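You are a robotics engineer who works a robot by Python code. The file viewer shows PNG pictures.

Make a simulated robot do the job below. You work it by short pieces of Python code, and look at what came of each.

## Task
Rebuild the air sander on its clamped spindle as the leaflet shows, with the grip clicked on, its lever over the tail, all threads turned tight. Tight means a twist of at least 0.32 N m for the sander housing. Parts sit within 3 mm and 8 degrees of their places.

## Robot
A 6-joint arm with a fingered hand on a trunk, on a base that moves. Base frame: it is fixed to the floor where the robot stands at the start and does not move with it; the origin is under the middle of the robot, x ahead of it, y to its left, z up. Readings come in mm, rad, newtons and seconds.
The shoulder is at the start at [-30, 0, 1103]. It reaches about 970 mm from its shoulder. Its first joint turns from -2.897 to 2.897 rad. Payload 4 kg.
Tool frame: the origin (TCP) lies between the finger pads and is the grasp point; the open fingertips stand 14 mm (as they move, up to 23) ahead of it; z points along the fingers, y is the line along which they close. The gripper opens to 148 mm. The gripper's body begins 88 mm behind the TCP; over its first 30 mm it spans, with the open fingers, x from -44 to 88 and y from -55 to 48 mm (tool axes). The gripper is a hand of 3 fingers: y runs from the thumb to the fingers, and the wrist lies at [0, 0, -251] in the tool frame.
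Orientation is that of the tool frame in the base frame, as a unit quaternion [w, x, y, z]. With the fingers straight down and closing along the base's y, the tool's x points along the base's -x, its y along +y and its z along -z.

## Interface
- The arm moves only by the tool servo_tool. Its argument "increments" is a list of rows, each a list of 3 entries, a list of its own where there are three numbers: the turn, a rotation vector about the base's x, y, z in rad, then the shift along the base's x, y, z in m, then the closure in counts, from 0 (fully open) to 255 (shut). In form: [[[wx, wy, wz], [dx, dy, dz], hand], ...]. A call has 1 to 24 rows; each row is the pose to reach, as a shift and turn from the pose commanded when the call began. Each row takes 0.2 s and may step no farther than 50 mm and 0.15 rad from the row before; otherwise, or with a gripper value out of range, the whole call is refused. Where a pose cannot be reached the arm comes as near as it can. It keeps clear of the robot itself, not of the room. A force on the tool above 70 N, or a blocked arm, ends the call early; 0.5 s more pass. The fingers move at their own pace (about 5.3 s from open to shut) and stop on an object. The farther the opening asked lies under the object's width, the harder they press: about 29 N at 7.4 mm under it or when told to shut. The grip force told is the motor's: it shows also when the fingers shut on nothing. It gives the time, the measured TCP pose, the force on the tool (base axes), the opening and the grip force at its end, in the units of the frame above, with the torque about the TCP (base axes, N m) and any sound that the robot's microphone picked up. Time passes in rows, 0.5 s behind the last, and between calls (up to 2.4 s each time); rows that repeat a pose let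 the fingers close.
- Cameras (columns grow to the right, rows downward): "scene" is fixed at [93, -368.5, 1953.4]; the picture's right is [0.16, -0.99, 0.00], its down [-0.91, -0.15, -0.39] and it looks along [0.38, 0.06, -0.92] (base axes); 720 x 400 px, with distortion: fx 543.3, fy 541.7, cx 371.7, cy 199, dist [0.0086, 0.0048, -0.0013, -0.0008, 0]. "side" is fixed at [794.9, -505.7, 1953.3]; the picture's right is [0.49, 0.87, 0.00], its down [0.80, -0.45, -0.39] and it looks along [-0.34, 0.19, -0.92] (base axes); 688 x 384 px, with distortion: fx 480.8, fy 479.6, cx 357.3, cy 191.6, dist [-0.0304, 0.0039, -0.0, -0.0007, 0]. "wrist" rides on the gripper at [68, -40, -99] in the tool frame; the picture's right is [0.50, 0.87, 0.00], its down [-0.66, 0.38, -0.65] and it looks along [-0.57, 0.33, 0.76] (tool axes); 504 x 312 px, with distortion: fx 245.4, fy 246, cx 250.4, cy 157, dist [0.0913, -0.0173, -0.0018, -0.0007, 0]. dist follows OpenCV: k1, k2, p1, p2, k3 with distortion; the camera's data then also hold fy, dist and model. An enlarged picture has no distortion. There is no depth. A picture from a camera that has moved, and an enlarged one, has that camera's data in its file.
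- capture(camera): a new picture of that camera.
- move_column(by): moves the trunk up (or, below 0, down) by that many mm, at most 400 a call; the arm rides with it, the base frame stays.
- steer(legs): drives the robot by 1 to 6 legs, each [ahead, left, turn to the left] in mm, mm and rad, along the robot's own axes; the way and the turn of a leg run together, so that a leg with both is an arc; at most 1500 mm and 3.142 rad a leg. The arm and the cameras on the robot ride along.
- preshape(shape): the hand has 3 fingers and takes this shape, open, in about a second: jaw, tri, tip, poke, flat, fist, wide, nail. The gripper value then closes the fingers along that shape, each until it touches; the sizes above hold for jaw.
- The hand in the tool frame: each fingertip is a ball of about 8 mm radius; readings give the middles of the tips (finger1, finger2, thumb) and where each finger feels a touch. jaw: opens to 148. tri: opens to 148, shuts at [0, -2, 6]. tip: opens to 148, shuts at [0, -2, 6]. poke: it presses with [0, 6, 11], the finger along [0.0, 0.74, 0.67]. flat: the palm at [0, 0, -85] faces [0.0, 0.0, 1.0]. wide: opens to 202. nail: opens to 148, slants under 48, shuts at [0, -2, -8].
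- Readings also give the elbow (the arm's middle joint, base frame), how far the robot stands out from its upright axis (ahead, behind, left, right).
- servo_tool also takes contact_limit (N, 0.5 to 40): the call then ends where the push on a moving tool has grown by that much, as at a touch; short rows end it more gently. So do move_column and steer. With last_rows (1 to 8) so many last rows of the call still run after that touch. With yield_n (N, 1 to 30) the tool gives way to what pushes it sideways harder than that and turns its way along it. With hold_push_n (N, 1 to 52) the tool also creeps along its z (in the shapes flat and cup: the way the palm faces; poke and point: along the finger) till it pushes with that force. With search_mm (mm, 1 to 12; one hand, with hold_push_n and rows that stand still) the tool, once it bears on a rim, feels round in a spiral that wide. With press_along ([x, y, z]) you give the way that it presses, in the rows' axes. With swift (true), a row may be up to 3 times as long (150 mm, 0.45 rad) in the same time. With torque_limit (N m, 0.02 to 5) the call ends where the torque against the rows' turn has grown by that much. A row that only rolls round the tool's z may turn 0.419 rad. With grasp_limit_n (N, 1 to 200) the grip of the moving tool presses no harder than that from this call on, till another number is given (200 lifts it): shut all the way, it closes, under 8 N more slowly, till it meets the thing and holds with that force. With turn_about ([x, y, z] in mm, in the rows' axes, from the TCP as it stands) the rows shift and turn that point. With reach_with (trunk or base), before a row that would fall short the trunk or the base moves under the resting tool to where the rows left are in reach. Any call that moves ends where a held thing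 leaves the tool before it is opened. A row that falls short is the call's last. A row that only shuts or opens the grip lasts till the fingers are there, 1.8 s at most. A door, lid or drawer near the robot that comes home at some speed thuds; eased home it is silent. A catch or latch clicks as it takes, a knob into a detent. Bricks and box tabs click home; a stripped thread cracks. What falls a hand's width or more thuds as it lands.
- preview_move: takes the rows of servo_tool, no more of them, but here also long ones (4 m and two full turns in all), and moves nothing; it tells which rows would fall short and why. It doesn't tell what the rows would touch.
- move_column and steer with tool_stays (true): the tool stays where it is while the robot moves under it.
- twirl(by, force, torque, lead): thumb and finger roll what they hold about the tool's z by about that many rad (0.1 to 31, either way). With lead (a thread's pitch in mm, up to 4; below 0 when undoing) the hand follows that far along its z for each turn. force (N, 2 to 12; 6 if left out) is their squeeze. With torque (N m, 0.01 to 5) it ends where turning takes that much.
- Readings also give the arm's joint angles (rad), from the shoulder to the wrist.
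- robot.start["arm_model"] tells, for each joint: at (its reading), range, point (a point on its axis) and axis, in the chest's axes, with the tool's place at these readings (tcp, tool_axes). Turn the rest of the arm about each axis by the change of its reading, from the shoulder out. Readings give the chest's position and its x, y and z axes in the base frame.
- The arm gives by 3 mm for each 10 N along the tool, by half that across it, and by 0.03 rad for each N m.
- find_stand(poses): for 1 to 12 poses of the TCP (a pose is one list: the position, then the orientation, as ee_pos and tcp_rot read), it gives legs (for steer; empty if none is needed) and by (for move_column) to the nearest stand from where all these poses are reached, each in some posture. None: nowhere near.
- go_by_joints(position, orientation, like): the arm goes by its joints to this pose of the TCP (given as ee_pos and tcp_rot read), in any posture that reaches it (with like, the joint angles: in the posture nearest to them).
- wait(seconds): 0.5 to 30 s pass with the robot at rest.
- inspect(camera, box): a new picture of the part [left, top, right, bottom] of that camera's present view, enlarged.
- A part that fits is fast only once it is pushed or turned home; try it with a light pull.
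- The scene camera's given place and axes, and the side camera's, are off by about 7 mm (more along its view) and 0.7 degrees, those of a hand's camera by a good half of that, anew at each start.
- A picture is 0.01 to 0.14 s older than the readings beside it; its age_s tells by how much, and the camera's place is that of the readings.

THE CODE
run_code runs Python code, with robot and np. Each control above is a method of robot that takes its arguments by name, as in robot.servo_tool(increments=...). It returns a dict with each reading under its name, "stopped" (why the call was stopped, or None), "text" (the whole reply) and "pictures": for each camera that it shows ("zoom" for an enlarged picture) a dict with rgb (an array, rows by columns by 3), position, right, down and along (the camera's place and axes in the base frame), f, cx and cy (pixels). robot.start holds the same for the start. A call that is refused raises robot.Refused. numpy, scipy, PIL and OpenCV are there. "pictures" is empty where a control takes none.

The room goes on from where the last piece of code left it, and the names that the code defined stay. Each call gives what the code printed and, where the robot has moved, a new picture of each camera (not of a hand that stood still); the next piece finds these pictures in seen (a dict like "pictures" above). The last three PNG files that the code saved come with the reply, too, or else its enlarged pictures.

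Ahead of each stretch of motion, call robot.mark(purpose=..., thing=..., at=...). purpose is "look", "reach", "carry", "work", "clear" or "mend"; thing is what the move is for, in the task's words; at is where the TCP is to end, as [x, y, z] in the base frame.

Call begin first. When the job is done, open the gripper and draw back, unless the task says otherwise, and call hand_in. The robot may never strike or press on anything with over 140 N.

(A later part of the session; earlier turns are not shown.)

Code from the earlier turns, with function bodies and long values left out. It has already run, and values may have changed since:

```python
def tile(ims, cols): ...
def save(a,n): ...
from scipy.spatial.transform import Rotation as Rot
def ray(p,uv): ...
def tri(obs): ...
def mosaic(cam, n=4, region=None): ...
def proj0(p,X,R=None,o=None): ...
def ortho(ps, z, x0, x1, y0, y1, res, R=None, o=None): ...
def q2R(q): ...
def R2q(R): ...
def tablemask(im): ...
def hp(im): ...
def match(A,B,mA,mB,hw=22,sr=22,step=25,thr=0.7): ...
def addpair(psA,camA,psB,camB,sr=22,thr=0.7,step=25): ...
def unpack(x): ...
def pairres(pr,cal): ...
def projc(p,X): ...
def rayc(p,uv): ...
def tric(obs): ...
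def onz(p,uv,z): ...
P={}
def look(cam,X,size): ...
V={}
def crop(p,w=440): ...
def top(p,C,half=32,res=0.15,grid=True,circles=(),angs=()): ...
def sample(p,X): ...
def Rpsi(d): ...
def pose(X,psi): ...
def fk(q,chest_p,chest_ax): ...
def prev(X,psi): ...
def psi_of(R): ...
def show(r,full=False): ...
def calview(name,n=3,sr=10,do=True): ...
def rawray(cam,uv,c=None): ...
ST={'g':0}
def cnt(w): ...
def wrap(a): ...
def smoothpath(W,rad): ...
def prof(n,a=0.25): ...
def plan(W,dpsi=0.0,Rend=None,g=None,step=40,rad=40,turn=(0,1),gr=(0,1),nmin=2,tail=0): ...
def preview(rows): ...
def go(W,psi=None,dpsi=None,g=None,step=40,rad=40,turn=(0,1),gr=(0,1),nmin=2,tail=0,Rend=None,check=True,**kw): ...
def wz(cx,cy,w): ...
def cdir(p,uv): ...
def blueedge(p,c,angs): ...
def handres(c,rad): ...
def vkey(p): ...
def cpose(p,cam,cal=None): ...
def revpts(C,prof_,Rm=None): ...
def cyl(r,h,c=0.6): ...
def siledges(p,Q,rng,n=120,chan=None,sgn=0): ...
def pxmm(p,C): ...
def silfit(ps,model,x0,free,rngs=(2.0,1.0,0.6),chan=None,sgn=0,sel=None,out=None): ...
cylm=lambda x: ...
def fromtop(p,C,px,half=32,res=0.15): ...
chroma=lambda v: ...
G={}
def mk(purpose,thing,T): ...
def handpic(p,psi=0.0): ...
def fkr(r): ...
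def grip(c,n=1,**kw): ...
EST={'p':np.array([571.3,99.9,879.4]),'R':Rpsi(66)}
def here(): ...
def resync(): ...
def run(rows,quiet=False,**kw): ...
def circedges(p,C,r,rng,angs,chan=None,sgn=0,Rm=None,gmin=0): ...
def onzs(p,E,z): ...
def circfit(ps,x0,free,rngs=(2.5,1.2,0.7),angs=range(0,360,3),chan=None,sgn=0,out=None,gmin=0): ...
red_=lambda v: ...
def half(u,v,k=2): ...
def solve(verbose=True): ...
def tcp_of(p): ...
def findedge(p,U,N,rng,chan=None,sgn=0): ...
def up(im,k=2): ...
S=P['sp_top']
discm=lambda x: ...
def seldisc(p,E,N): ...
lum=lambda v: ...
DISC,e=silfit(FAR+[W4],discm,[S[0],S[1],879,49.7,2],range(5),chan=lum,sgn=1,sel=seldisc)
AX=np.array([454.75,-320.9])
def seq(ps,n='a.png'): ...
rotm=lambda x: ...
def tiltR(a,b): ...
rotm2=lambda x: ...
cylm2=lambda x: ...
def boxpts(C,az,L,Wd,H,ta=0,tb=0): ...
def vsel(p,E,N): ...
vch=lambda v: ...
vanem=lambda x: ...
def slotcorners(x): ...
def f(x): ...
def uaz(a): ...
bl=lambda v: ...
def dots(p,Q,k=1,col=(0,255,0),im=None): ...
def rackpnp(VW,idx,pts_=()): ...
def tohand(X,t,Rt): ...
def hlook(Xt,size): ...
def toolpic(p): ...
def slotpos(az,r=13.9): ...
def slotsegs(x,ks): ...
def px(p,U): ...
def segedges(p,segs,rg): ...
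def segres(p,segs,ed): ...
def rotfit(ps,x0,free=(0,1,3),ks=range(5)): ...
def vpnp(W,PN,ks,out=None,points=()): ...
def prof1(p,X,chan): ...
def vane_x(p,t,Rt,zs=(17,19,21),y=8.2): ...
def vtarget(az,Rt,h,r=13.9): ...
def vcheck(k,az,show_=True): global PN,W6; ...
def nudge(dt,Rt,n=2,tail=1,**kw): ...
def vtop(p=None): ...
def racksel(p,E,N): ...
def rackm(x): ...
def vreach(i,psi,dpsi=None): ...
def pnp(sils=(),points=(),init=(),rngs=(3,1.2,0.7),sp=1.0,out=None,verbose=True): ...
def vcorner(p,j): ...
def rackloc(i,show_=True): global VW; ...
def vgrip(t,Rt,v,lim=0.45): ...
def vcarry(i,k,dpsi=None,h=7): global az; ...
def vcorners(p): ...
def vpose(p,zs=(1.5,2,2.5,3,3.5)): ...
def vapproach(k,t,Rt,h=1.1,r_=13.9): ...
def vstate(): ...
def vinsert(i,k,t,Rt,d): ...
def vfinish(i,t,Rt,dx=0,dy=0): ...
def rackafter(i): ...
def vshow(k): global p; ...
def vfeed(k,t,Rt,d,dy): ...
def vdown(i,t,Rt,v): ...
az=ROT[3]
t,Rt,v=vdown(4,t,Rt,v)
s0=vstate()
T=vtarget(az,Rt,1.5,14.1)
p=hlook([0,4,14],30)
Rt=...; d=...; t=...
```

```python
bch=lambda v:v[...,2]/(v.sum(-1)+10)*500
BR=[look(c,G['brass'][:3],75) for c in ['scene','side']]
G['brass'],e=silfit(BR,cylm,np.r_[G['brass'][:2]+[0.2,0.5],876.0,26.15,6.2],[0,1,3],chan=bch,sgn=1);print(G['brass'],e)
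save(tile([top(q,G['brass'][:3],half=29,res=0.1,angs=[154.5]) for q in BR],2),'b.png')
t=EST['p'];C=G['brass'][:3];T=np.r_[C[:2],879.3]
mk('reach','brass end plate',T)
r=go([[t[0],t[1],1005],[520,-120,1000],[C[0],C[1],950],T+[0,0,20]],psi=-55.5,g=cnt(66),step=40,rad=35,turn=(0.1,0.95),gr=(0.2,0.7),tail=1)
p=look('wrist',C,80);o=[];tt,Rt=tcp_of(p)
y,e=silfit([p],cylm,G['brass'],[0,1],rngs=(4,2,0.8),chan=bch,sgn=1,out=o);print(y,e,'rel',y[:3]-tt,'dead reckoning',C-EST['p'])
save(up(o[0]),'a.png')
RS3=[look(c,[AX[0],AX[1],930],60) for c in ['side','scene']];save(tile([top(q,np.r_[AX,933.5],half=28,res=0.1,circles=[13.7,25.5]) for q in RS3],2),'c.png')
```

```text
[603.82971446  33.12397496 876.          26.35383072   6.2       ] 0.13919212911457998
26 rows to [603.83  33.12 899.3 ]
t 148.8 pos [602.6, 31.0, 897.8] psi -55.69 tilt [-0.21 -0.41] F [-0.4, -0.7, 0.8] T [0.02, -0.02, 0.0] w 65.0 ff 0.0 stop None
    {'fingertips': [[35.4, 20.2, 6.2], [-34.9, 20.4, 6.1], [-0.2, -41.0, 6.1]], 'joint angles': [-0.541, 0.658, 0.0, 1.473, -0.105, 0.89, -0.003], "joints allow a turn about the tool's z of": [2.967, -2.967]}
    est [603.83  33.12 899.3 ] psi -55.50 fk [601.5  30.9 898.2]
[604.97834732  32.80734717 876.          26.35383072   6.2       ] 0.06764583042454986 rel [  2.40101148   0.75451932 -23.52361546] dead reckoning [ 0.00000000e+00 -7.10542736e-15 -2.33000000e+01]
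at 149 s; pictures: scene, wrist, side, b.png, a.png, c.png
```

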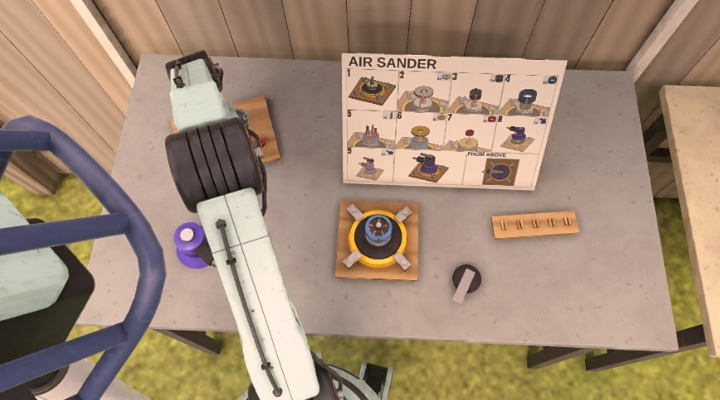

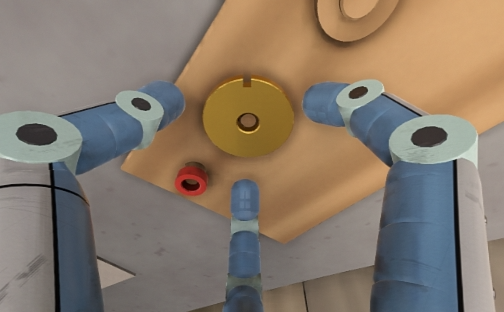

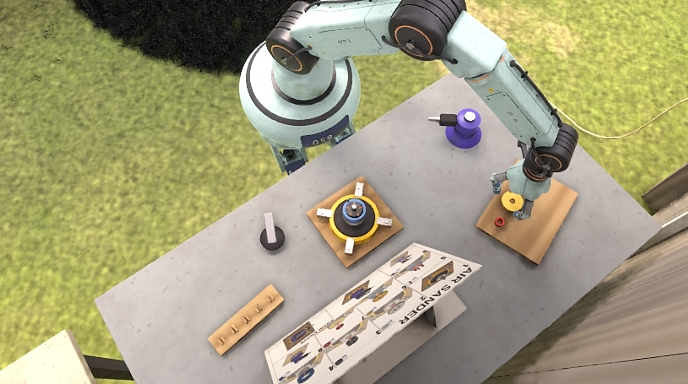

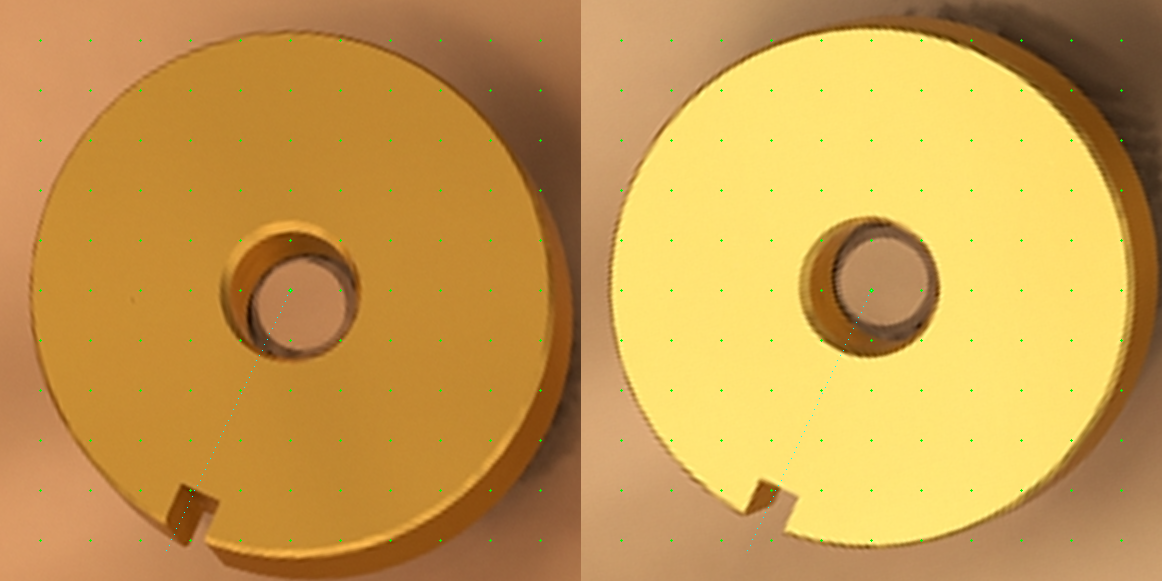

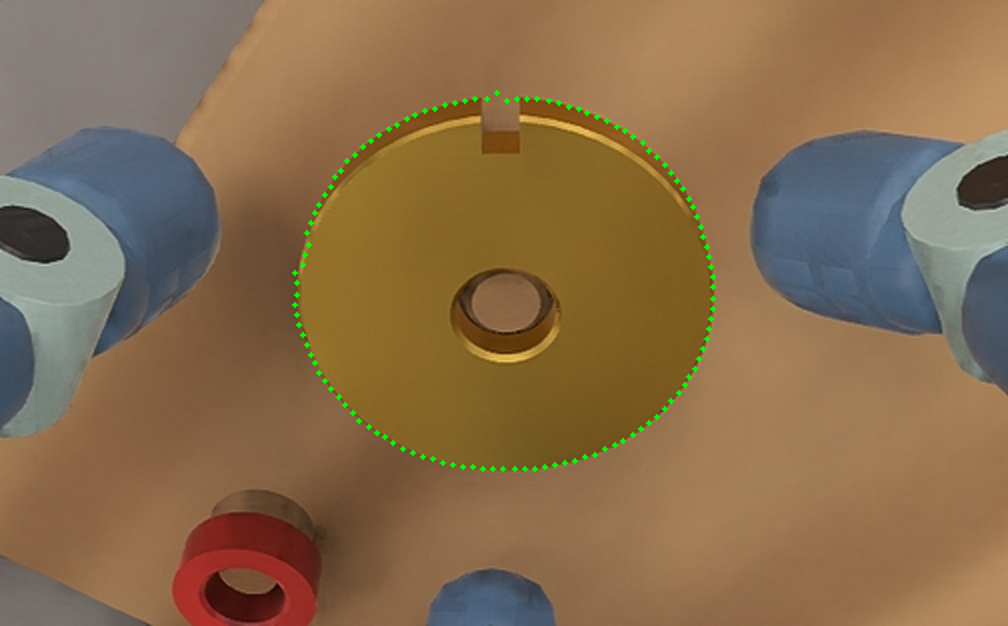

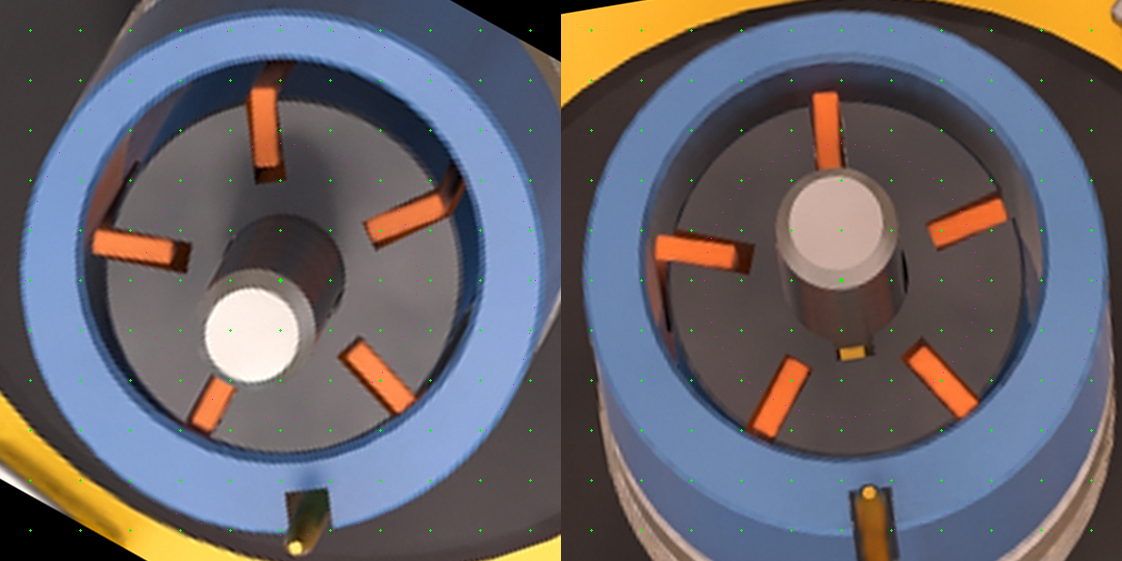

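```python
EST['p']=G['brass'][:3]-np.array([1.8,0.8,-22.8])
r=go([T+[0,0,10],T],psi=-55,g=cnt(62),step=9,rad=5,tail=1)
p=look('wrist',C,110);o=[]
redm=lambda x:revpts(x[:3],cyl(x[3],x[4],0.05))
rch=lambda v:v[...,1]/(v.sum(-1)+10)*500
G['red'],e=silfit([V['red'][i] for i in (0,1,3)],redm,G['red'],range(5),chan=rch,sgn=1);print(G['red'])
t,Rt=pnp([(p,cylm(np.r_[G['brass'][:3],26.2,6.2]),bch,1,None)],out=o,sp=0.7)
print('rel',G['brass'][:3]-t)
save(up(o[0]),'a.png')
```

```text
4 rows to [603.83  33.12 879.3 ]
t 149.8 pos [604.9, 33.2, 878.8] psi -55.13 tilt [-0.16 -0.3 ] F [-0.5, 0.8, -0.6] T [0.01, 0.01, 0.02] w 61.9 ff 0.1 stop None
    {'fingertips': [[34.5, 19.6, 5.9], [-34.1, 20.6, 6.3], [-0.6, -40.4, 6.2]], 'joint angles': [-0.539, 0.696, 0.0, 1.461, -0.108, 0.862, -0.01], "joints allow a turn about the tool's z of": [2.967, -2.967]}
    est [603.83  33.12 879.3 ] psi -55.00 fk [605.   33.2 879.4]
[631.97621593 -25.30515331 878.37943471  10.95778133   8.0714795 ]
pnp tcp [604.53  34.34 879.79] psi -55.13 tilt [-0.13 -0.34] nu [-0.02 -0.    0.01] [-0.66  0.84 -0.39] res [(152, 0.08)]
rel [-0.7002474  -1.21343805 -3.79314927]
at 150 s; pictures: scene, wrist, side, a.png
```

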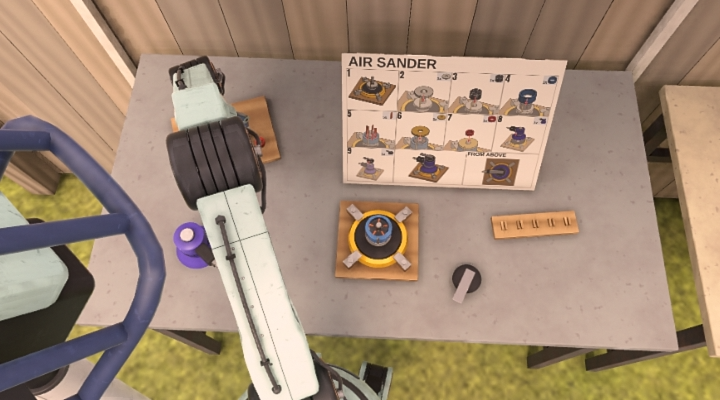

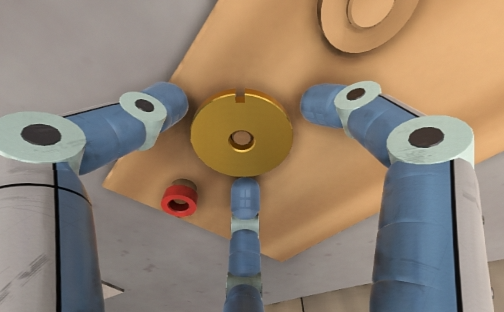

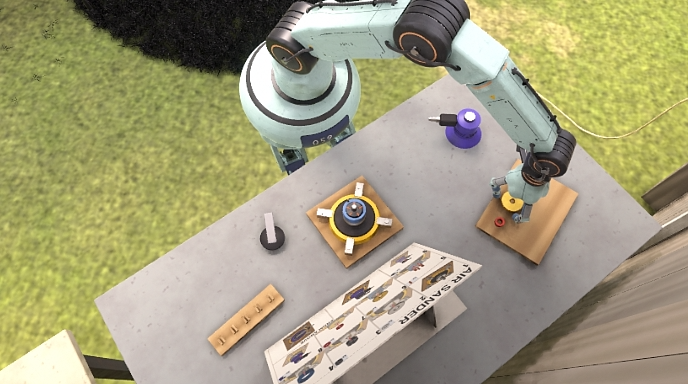

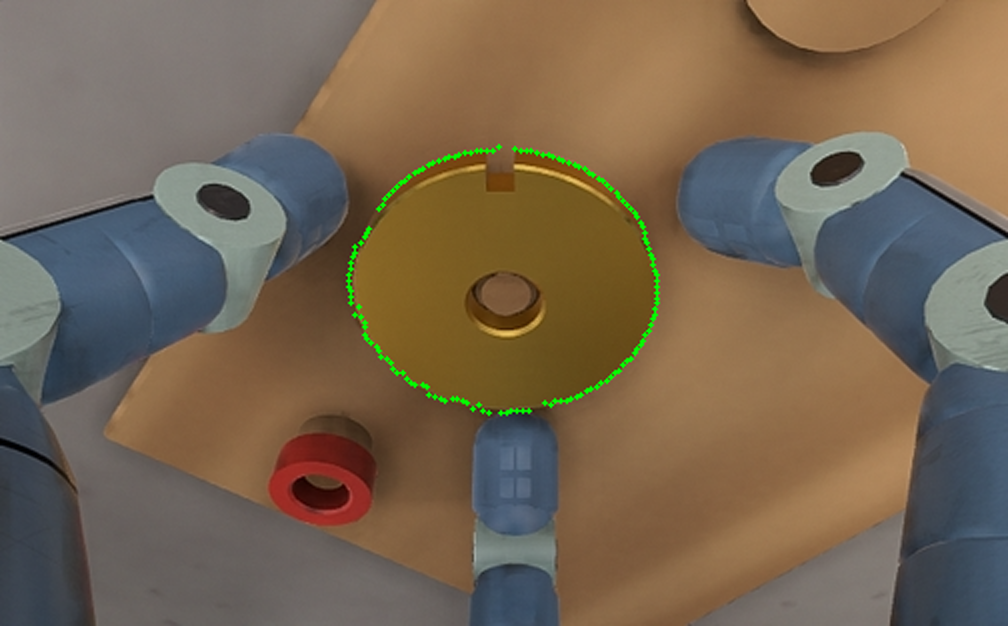

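```python
EST['p']=np.array([604.7,34.2,879.4]);x=np.array([-0.5,-0.6,0])
r=run([(Rot.identity(),x,ST['g']),(Rot.identity(),x,255),(Rot.identity(),x,255)],grasp_limit_n=12)
assert len(r.get('touch',[]))==3 and 43<r['grip_width']<54
t=EST['p'];T=np.r_[AX-[0.6,0.8],963]
mk('carry','brass end plate',T)
r=go([[t[0],t[1],945],[510,-130,1000],[T[0],T[1],1000],T],psi=-23.3,step=40,rad=45,turn=(0.1,0.9),tail=2)
PN=look('wrist',[AX[0]-6,AX[1],952],70);W6=look('wrist',[S[0],S[1],890],120);o=[]
yh,e=silfit([handpic(PN,-23.3)],cylm2,[0.6,0.8,-2.8,26.1,6,0,0],[0,1,3,5,6],rngs=(2,1.0,0.5),chan=bch,sgn=1,out=o);print(yh,e)
save(up(PN['rgb']),'a.png');save(tile([o[0],top(handpic(PN,-23.3),yh[:3],half=29,res=0.08,circles=[7.2,25.4],angs=[187])],2),'b.png')
```

```text
t 151.3 pos [603.9, 32.4, 879.4] psi -55.18 tilt [-0.06 -0.36] F [-0.6, -1.3, 0.1] T [-0.02, 0.03, 0.01] w 47.1 ff 12.6 stop None
    {'mean force': [-0.84, -0.37, 0.12], 'fingertips': [[28.6, 15.9, 5.5], [-27.5, 16.7, 5.9], [-0.1, -31.1, 6.2]], 'touch': [[22.9, 14.0, 4.9], [-21.9, 13.7, 6.1], [0.0, -25.1, 5.8]], 'joint angles': [-0.539, 0.695, 0.0, 1.466, -0.108, 0.859, -0.01], "joints allow a turn about the tool's z of": [2.967, -2.967]}
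    est [604.2  33.6 879.4] psi -55.00 fk [603.9  32.6 878.5]
18 rows to [ 454.15 -321.7   963.  ]
t 155.0 pos [456.3, -324.5, 964.0] psi -23.07 tilt [-0.16 -0.2 ] F [0.0, 0.0, -0.8] T [-0.01, 0.0, 0.02] w 47.0 ff 12.3 stop None
    {'mean force': [0.21, 0.17, 0.05], 'fingertips': [[28.6, 15.9, 5.5], [-27.5, 16.7, 5.9], [-0.2, -29.8, 6.0]], 'touch': [[22.2, 14.4, 6.1], [-21.8, 13.7, 6.7], [-0.8, -25.3, 5.9]], 'joint angles': [0.18, 0.07, 0.0, 2.246, 0.035, 0.679, -1.381], "joints allow a turn about the tool's z of": [4.363, -1.571]}
    est [ 454.15 -321.7   963.  ] psi -23.30 fk [ 455.2 -323.5  963.4]
[ 1.47644786e-01  8.26905641e-01 -2.80000000e+00  2.60812694e+01
  6.00000000e+00 -6.54078603e-01 -1.49479292e-02] 0.08432378502822999
at 155 s; pictures: scene, wrist, side, a.png, b.png
```

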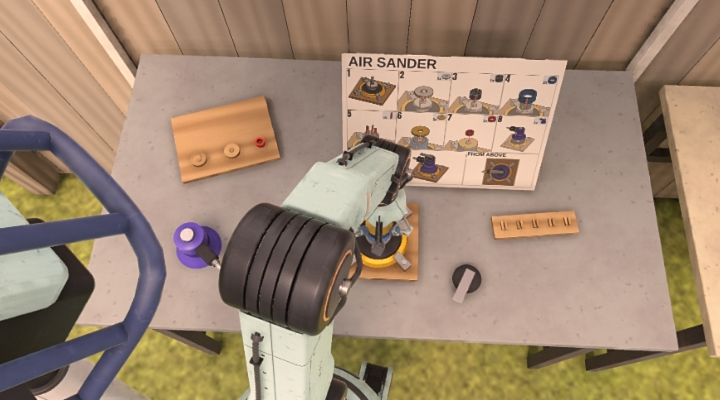

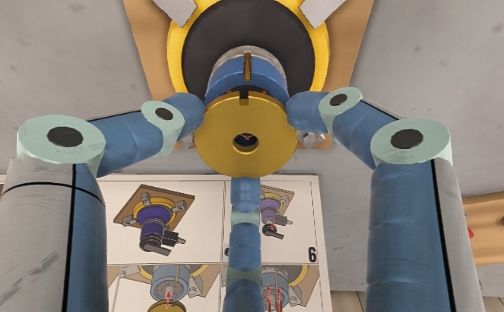

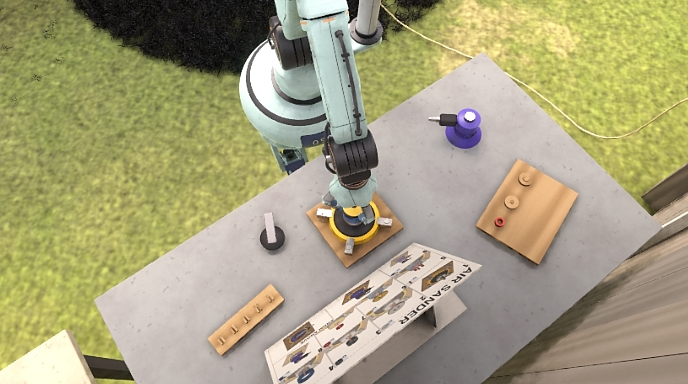

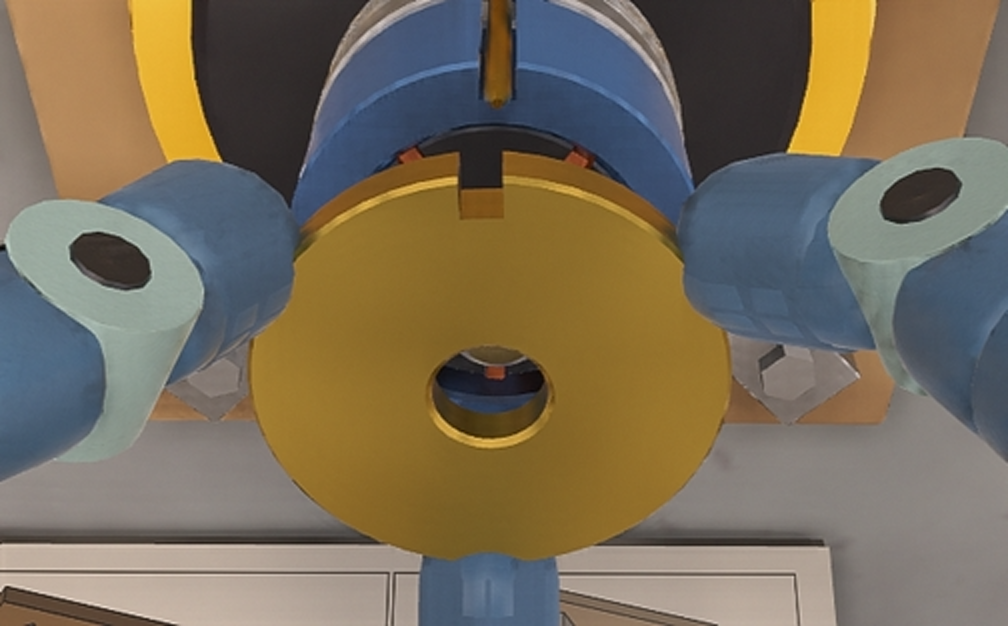

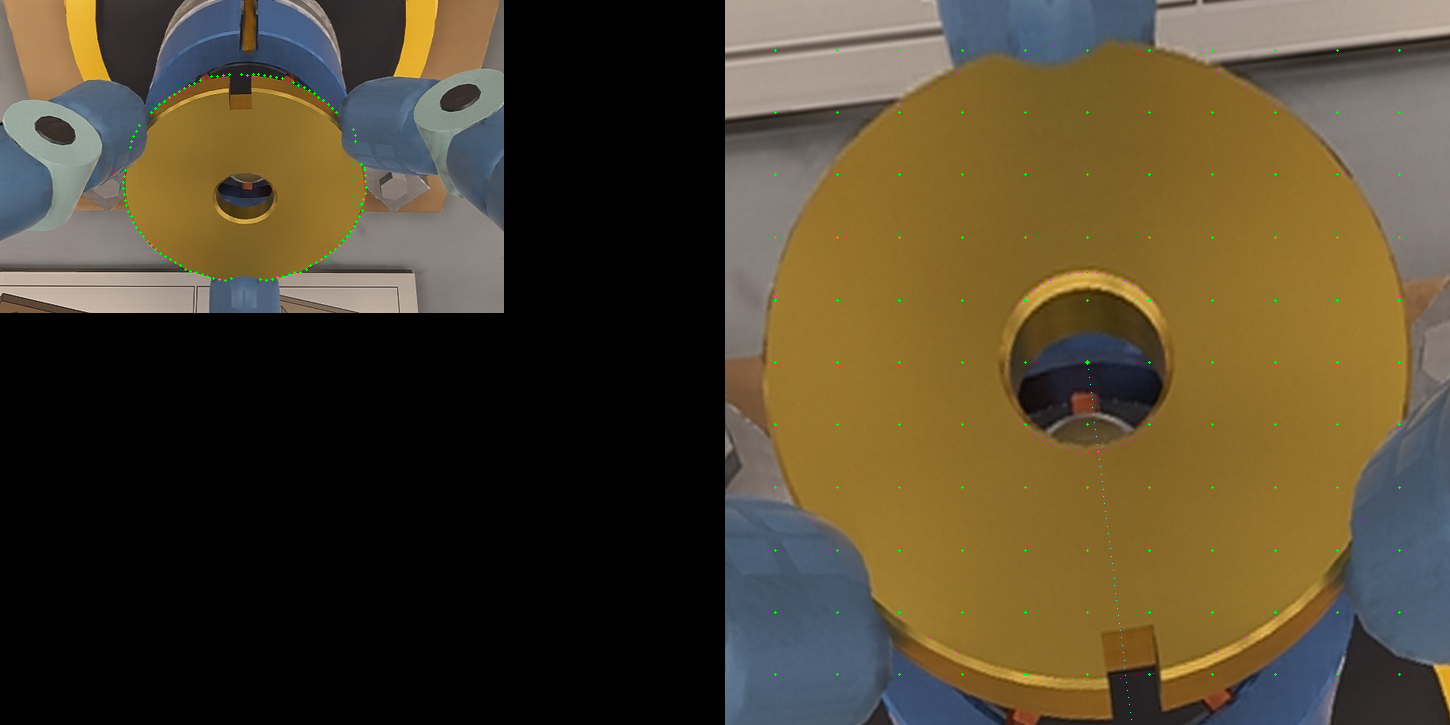

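```python
t,Rt=pnp([(W6,discm(DISC),lum,1,seldisc)],[(PN,half(497,103),P['pin_top'])])
EST['p']=t.copy()
T=np.r_[AX-[0.6,0.9],942.3];print(T-t)
assert np.linalg.norm((T-t)[:2])<4
dxy=(T-t)[:2];T[:2]=t[:2]+dxy*max(0.5,1-0.4/np.linalg.norm(dxy))
mk('carry','brass end plate',T)
r=go([[T[0],T[1],t[2]-1.5],T],psi=-25.0,step=3,rad=1,turn=(0,0.2),tail=2,contact_limit=6)
PN3=look('wrist',[S[0]-8,S[1]-1,EST['p'][2]-3],70);seq([PN3])
```

```text
pnp tcp [ 455.06 -322.29  964.38] psi -23.11 tilt [-0.17 -0.29] nu [-0.03  0.05  0.02] [-0.01  1.31 -0.81] res [(77, 0.03), (2, 0.04)]
[ -0.91488742   0.48534411 -22.0816915 ]
12 rows to [ 454.5  -321.99  942.3 ]
t 157.8 pos [453.4, -323.2, 942.9] psi -24.96 tilt [ 0.2  -0.16] F [0.2, 1.6, 1.5] T [0.0, -0.06, 0.0] w 46.8 ff 12.0 stop stopped in row 11: the force on the tool changed by as much as was asked; the commanded pose now lies on the row's line, as far along as the tool got
    {'fingertips': [[26.6, 15.7, 5.7], [-27.5, 16.7, 5.9], [-0.2, -29.8, 6.0]], 'touch': [[21.7, 13.9, 5.8], [-22.9, 13.7, 6.2], [-0.8, -25.6, 5.4]], 'joint angles': [0.178, 0.11, 0.0, 2.272, 0.04, 0.606, -1.354], "joints allow a turn about the tool's z of": [4.363, -1.571], 'stopped in row 11': "the force on the tool changed by as much as was asked; the commanded pose now lies on the row's line, as far along as the tool got"}
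    est [ 453.98 -322.54  942.9 ] psi -24.90 fk [ 454.5 -323.1  942.7]
at 158 s; pictures: scene, wrist, side, a.png
```

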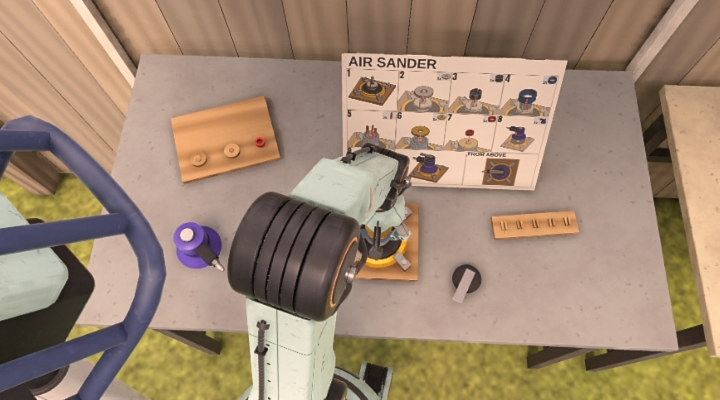

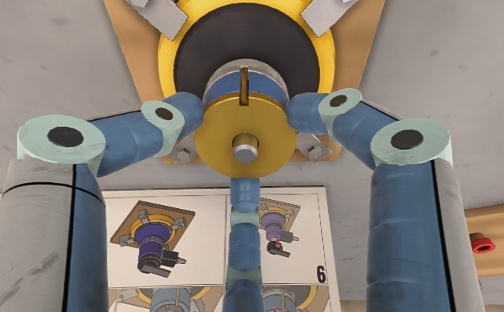

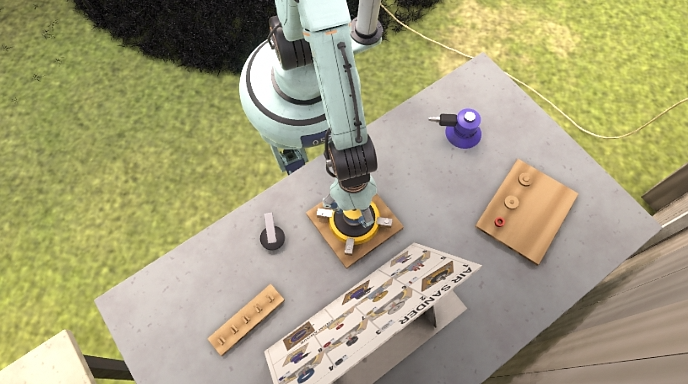

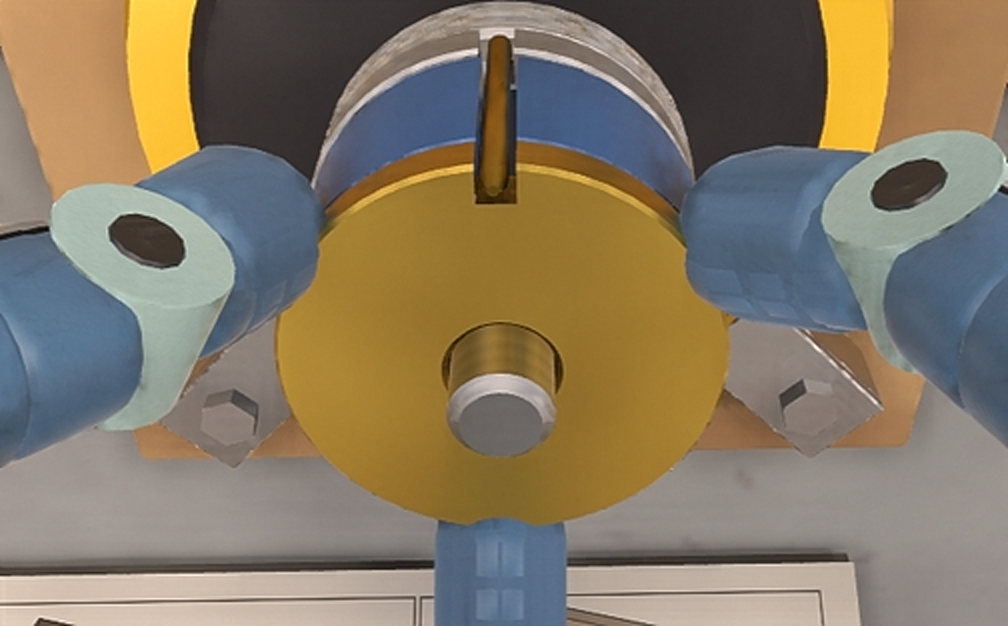

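```python
W6=look('wrist',[S[0],S[1],890],120)
t,Rt=pnp([(W6,discm(DISC),lum,1,seldisc)],[(PN3,half(500.5,423),P['sp_top']),(PN3,half(493.5,192),P['pin_top'])])
EST['p']=t.copy();EST['R']=Rpsi(-25)
mk('clear','brass end plate',t)
r=grip(cnt(62))
C=G['red'][:3].copy();C[2]=878.1;T=np.r_[C[:2],881.0]
mk('reach','red ring',T)
r=go([[t[0],t[1],1000],[515,-150,990],[C[0],C[1],945],T+[0,0,18]],psi=-25,g=cnt(36),step=40,rad=30,gr=(0.35,0.8),tail=2)
p=look('wrist',C,50);o=[];tt,Rt=tcp_of(p)
y,e=silfit([p],redm,np.r_[C,11,8],[0,1],rngs=(4,2,0.8),chan=rch,sgn=1,out=o);print(y,e,'rel',y[:3]-tt,'dead reckoning',C-EST['p'])
print(silfit([p],redm,y,[0,1,2],rngs=(0.8,0.5),chan=rch,sgn=1)[0][:3]-tt)
save(up(o[0]),'a.png')
RS3=[look(c,[AX[0],AX[1],925],80) for c in ['side','scene']];save(tile([top(q,np.r_[AX,939.6],half=40,res=0.12,circles=[25.5]) for q in RS3],2),'c.png')
```

```text
pnp tcp [ 453.89 -321.58  943.58] psi -24.82 tilt [ 0.3 -0.2] nu [-0.03  0.09  0.04] [ 0.21 -0.17 -0.95] res [(72, 0.04), (2, 0.09), (2, 0.13)]
t 158.7 pos [453.3, -323.2, 942.4] psi -24.96 tilt [ 0.06 -0.25] F [-0.2, -0.2, -0.6] T [0.04, 0.02, -0.03] w 61.9 ff 0.1 stop None
    {'mean force': [0.06, -0.17, 0.98], 'fingertips': [[33.7, 20.6, 5.5], [-33.8, 19.0, 6.0], [-0.3, -38.6, 6.1]], 'joint angles': [0.178, 0.112, 0.0, 2.272, 0.04, 0.606, -1.354], "joints allow a turn about the tool's z of": [4.363, -1.571]}
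17 rows to [631.98 -25.31 899.  ]
t 162.2 pos [632.5, -27.9, 897.4] psi -24.82 tilt [ 0.2  -0.16] F [0.0, 0.5, -0.3] T [0.01, 0.05, -0.01] w 34.6 ff 0.1 stop None
    {'mean force': [0.39, 0.23, -0.25], 'fingertips': [[22.5, 13.4, 5.5], [-22.0, 12.4, 6.0], [0.8, -26.8, 6.6]], 'joint angles': [-0.426, 0.649, 0.0, 1.477, -0.087, 0.88, -0.668], "joints allow a turn about the tool's z of": [3.665, -2.269]}
    est [631.98 -25.31 899.  ] psi -25.00 fk [631.6 -27.7 897.7]
[632.96570263 -25.48495564 878.1         11.           8.        ] 0.08684480829304798 rel [  0.26542421   1.55616912 -20.1611564 ] dead reckoning [ 0.00000000e+00  7.10542736e-15 -2.09000000e+01]
[  0.81292231   1.59797959 -21.05186083]
at 162 s; pictures: scene, wrist, side, a.png, c.png
```

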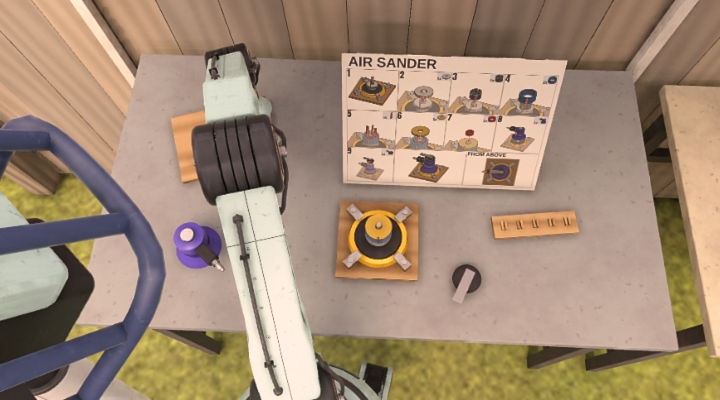

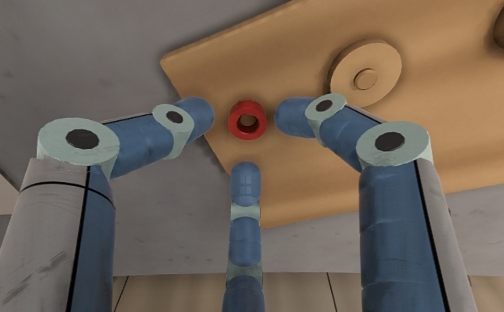

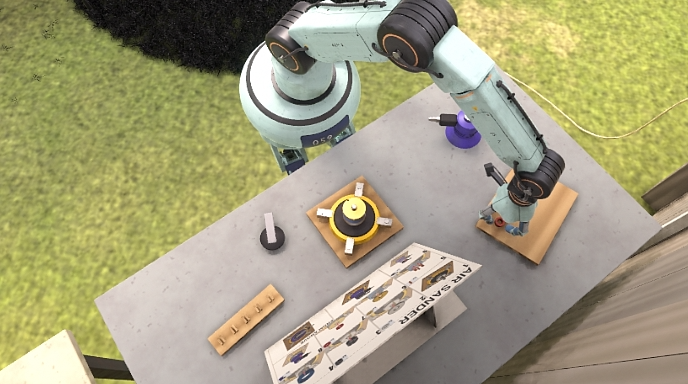

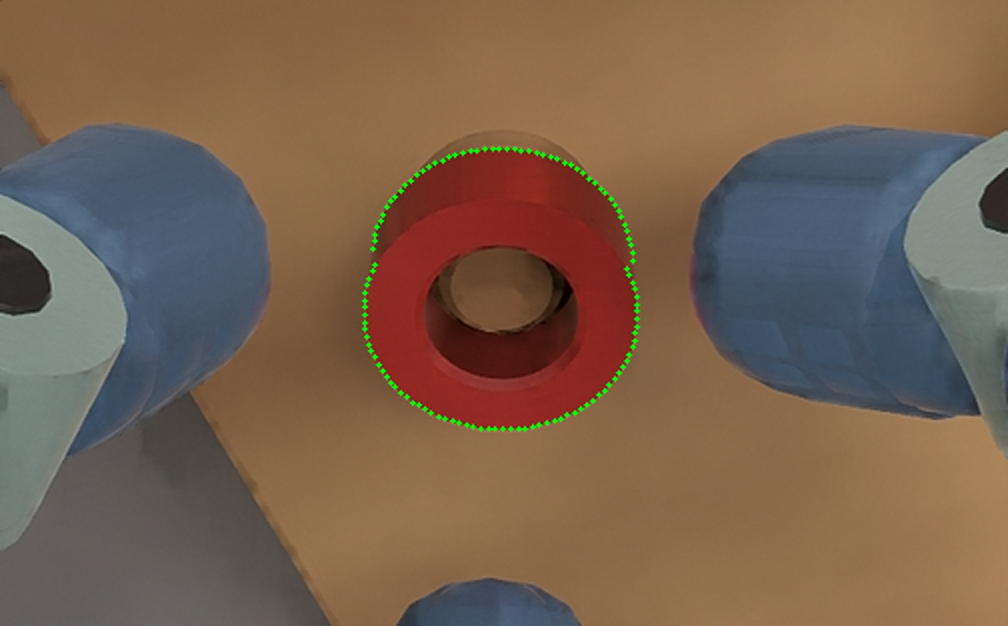

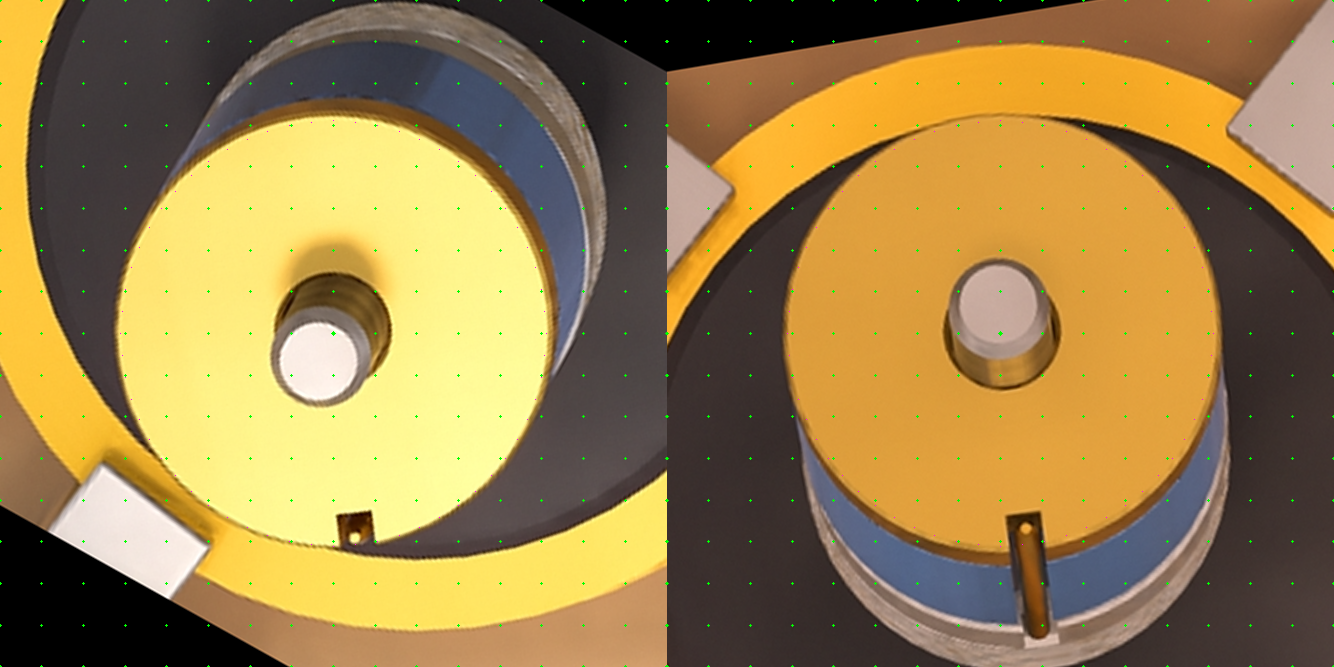

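```python
EST['p']=C-np.array([0.3,1.2,-20.3])
r=go([T+[0,0,9],T],g=cnt(31),step=8,rad=5,tail=1)
p=look('wrist',C,50);tt,Rt=tcp_of(p)
yr,e=silfit([handpic(p,-25)],redm,[0,0,-2.9,11,8],[0,1,2],rngs=(3,1.5,0.6),chan=rch,sgn=1);print(yr,e,tt)
assert np.abs(yr[:2]).max()<2.2 and -5<yr[2]<-1
r=grip(255,2,grasp_limit_n=10)
assert len(r.get('touch',[]))==3 and 14<r['grip_width']<24
t=EST['p'];T=np.r_[AX-[0.4,0.5],964.5]
mk('carry','red ring',T)
r=go([[t[0],t[1],945],[510,-150,1000],[T[0],T[1],1000],T],psi=-25,step=40,rad=45,tail=2)
PN=look('wrist',[AX[0]-6,AX[1],952],56);W6=look('wrist',[S[0],S[1],890],120);o=[]
redm2=lambda x:revpts(x[:3],cyl(x[3],x[4],0.05),tiltR(x[5],x[6]))
yh,e=silfit([handpic(PN,-25)],redm2,[0.4,0.5,yr[2]+0.5,11,8,0,0],[0,1,5,6],rngs=(2,1.0,0.5),chan=rch,sgn=1,out=o);print(yh,e)
save(up(PN['rgb']),'a.png');save(tile([o[0],top(handpic(PN,-25),yh[:3],half=16,res=0.06,circles=[7,11])],2),'b.png')
```

```text
4 rows to [631.98 -25.31 881.  ]
t 163.4 pos [634.1, -27.2, 880.3] psi -24.96 tilt [ 0.06 -0.25] F [0.5, -0.4, -1.3] T [-0.01, 0.02, 0.01] w 30.0 ff 0.0 stop None
    {'fingertips': [[20.3, 11.3, 6.0], [-20.6, 12.0, 6.0], [0.4, -24.0, 6.0]], 'joint angles': [-0.426, 0.681, 0.0, 1.475, -0.089, 0.85, -0.663], "joints allow a turn about the tool's z of": [3.665, -2.269]}
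    est [631.98 -25.31 881.  ] psi -25.00 fk [632.5 -26.  879.6]
[ 0.15031232 -0.15014324 -3.1856557  11.          8.        ] 0.02800082734775195 [633.72214872 -26.16027344 880.31861133]
t 164.8 pos [634.1, -27.2, 880.3] psi -24.96 tilt [ 0.06 -0.25] F [-0.2, -0.2, -0.2] T [0.01, -0.01, 0.0] w 16.7 ff 10.0 stop None
    {'mean force': [-0.04, -0.09, 0.22], 'fingertips': [[14.4, 8.1, 5.6], [-14.1, 8.3, 5.2], [-0.6, -16.4, 6.3]], 'touch': [[9.5, 4.9, 6.4], [-9.1, 5.0, 5.9], [-0.5, -12.0, 6.3]], 'joint angles': [-0.426, 0.679, 0.0, 1.475, -0.089, 0.85, -0.663], "joints allow a turn about the tool's z of": [3.665, -2.269]}
17 rows to [ 454.35 -321.4   964.5 ]
t 168.3 pos [454.6, -321.3, 964.3] psi -24.82 tilt [ 0.06 -0.25] F [1.1, -0.3, -0.4] T [0.0, -0.01, 0.02] w 17.2 ff 9.6 stop None
    {'mean force': [0.15, 0.01, 0.12], 'fingertips': [[14.4, 8.1, 5.6], [-13.7, 9.3, 6.0], [-0.6, -16.4, 6.3]], 'touch': [[8.8, 6.4, 5.8], [-9.8, 5.8, 5.6], [-0.4, -11.1, 6.0]], 'joint angles': [0.173, 0.065, 0.0, 2.251, 0.037, 0.674, -1.344], "joints allow a turn about the tool's z of": [4.363, -1.571]}
    est [ 454.35 -321.4   964.5 ] psi -25.00 fk [ 455.1 -320.5  963.9]
[ 0.88146316  0.32425097 -2.6856557  11.          8.         -1.83619254
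 -0.27738218] 0.02680956441632626
at 168 s; pictures: scene, wrist, side, a.png, b.png
```

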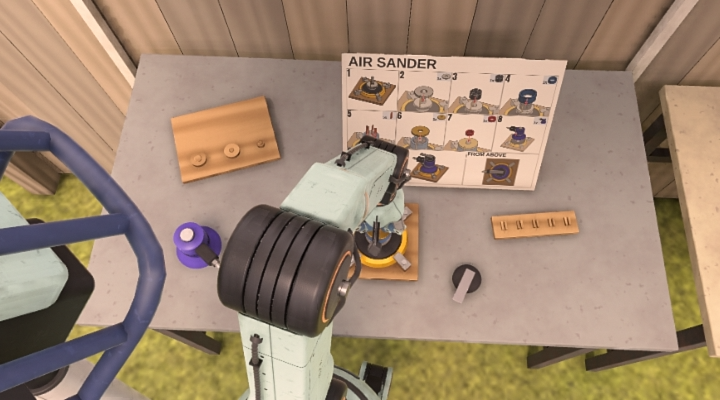

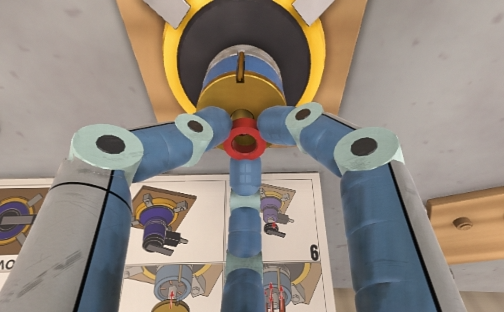

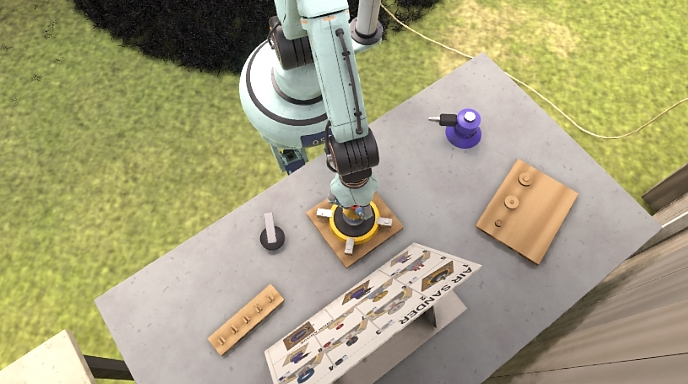

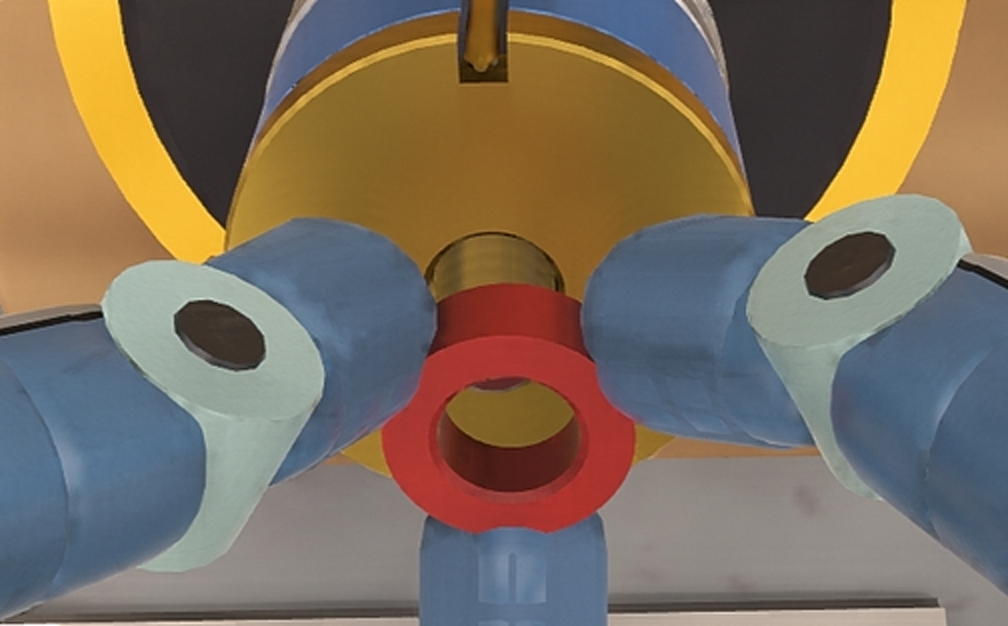

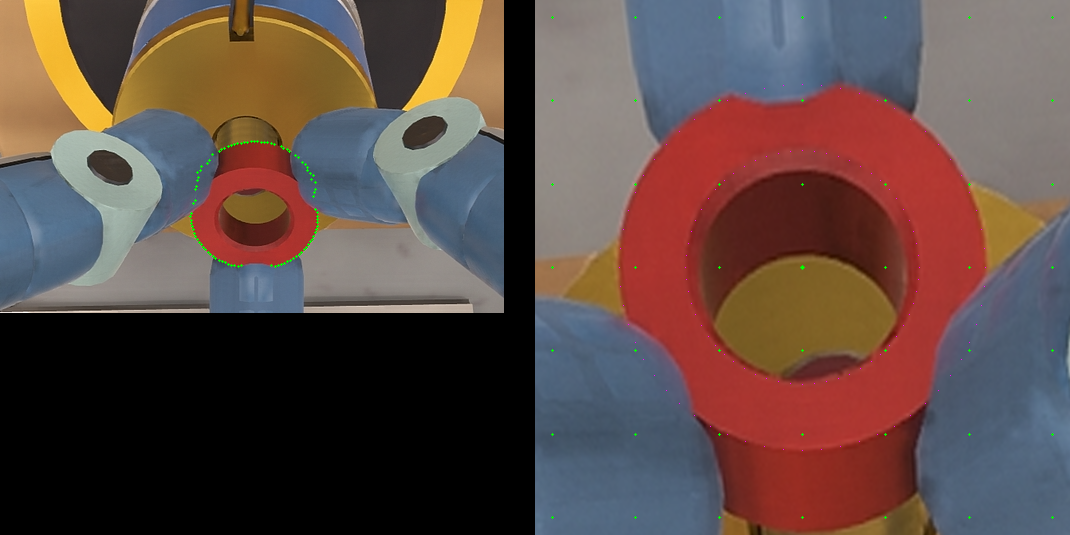

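```python
t,Rt=pnp([(W6,discm(DISC),lum,1,seldisc)],[(PN,half(482,64),P['pin_top'])])
EST['p']=t.copy()
T=np.r_[AX-[0.85,0.33],950.6];print(T-t)
assert np.linalg.norm((T-t)[:2])<4
dxy=(T-t)[:2];T[:2]=t[:2]+dxy*max(0.5,1-0.5/np.linalg.norm(dxy))
mk('carry','red ring',T)
r=go([[T[0],T[1],t[2]-1.5],T],step=2.5,rad=1,tail=2,contact_limit=6)
PN3=look('wrist',[S[0]-6,S[1]-1,EST['p'][2]-4],56);seq([PN3])
```

```text
pnp tcp [ 454.86 -319.36  964.68] psi -24.84 tilt [ 0.08 -0.13] nu [-0.01  0.1   0.04] [ 0.39  0.26 -0.29] res [(93, 0.04), (2, 0.06)]
[ -0.96498443  -1.87103704 -14.08237908]
10 rows to [ 454.13 -320.79  950.6 ]
t 170.3 pos [453.7, -322.6, 955.5] psi -24.96 tilt [ 0.2  -0.16] F [0.6, 0.3, 1.1] T [0.0, 0.0, 0.01] w 17.2 ff 9.9 stop stopped in row 7: the force on the tool changed by as much as was asked; the commanded pose now lies on the row's line, as far along as the tool got
    {'fingertips': [[14.4, 8.1, 5.6], [-15.3, 8.0, 5.9], [-0.6, -16.4, 6.3]], 'touch': [[9.4, 6.4, 5.8], [-10.0, 6.2, 6.8], [0.3, -10.7, 5.6]], 'joint angles': [0.18, 0.082, 0.0, 2.262, 0.04, 0.644, -1.353], "joints allow a turn about the tool's z of": [4.363, -1.571], 'stopped in row 7': "the force on the tool changed by as much as was asked; the commanded pose now lies on the row's line, as far along as the tool got"}
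    est [ 453.95 -322.2   955.87] psi -25.00 fk [ 454.3 -323.2  955.2]
at 170 s; pictures: scene, wrist, side, a.png
```

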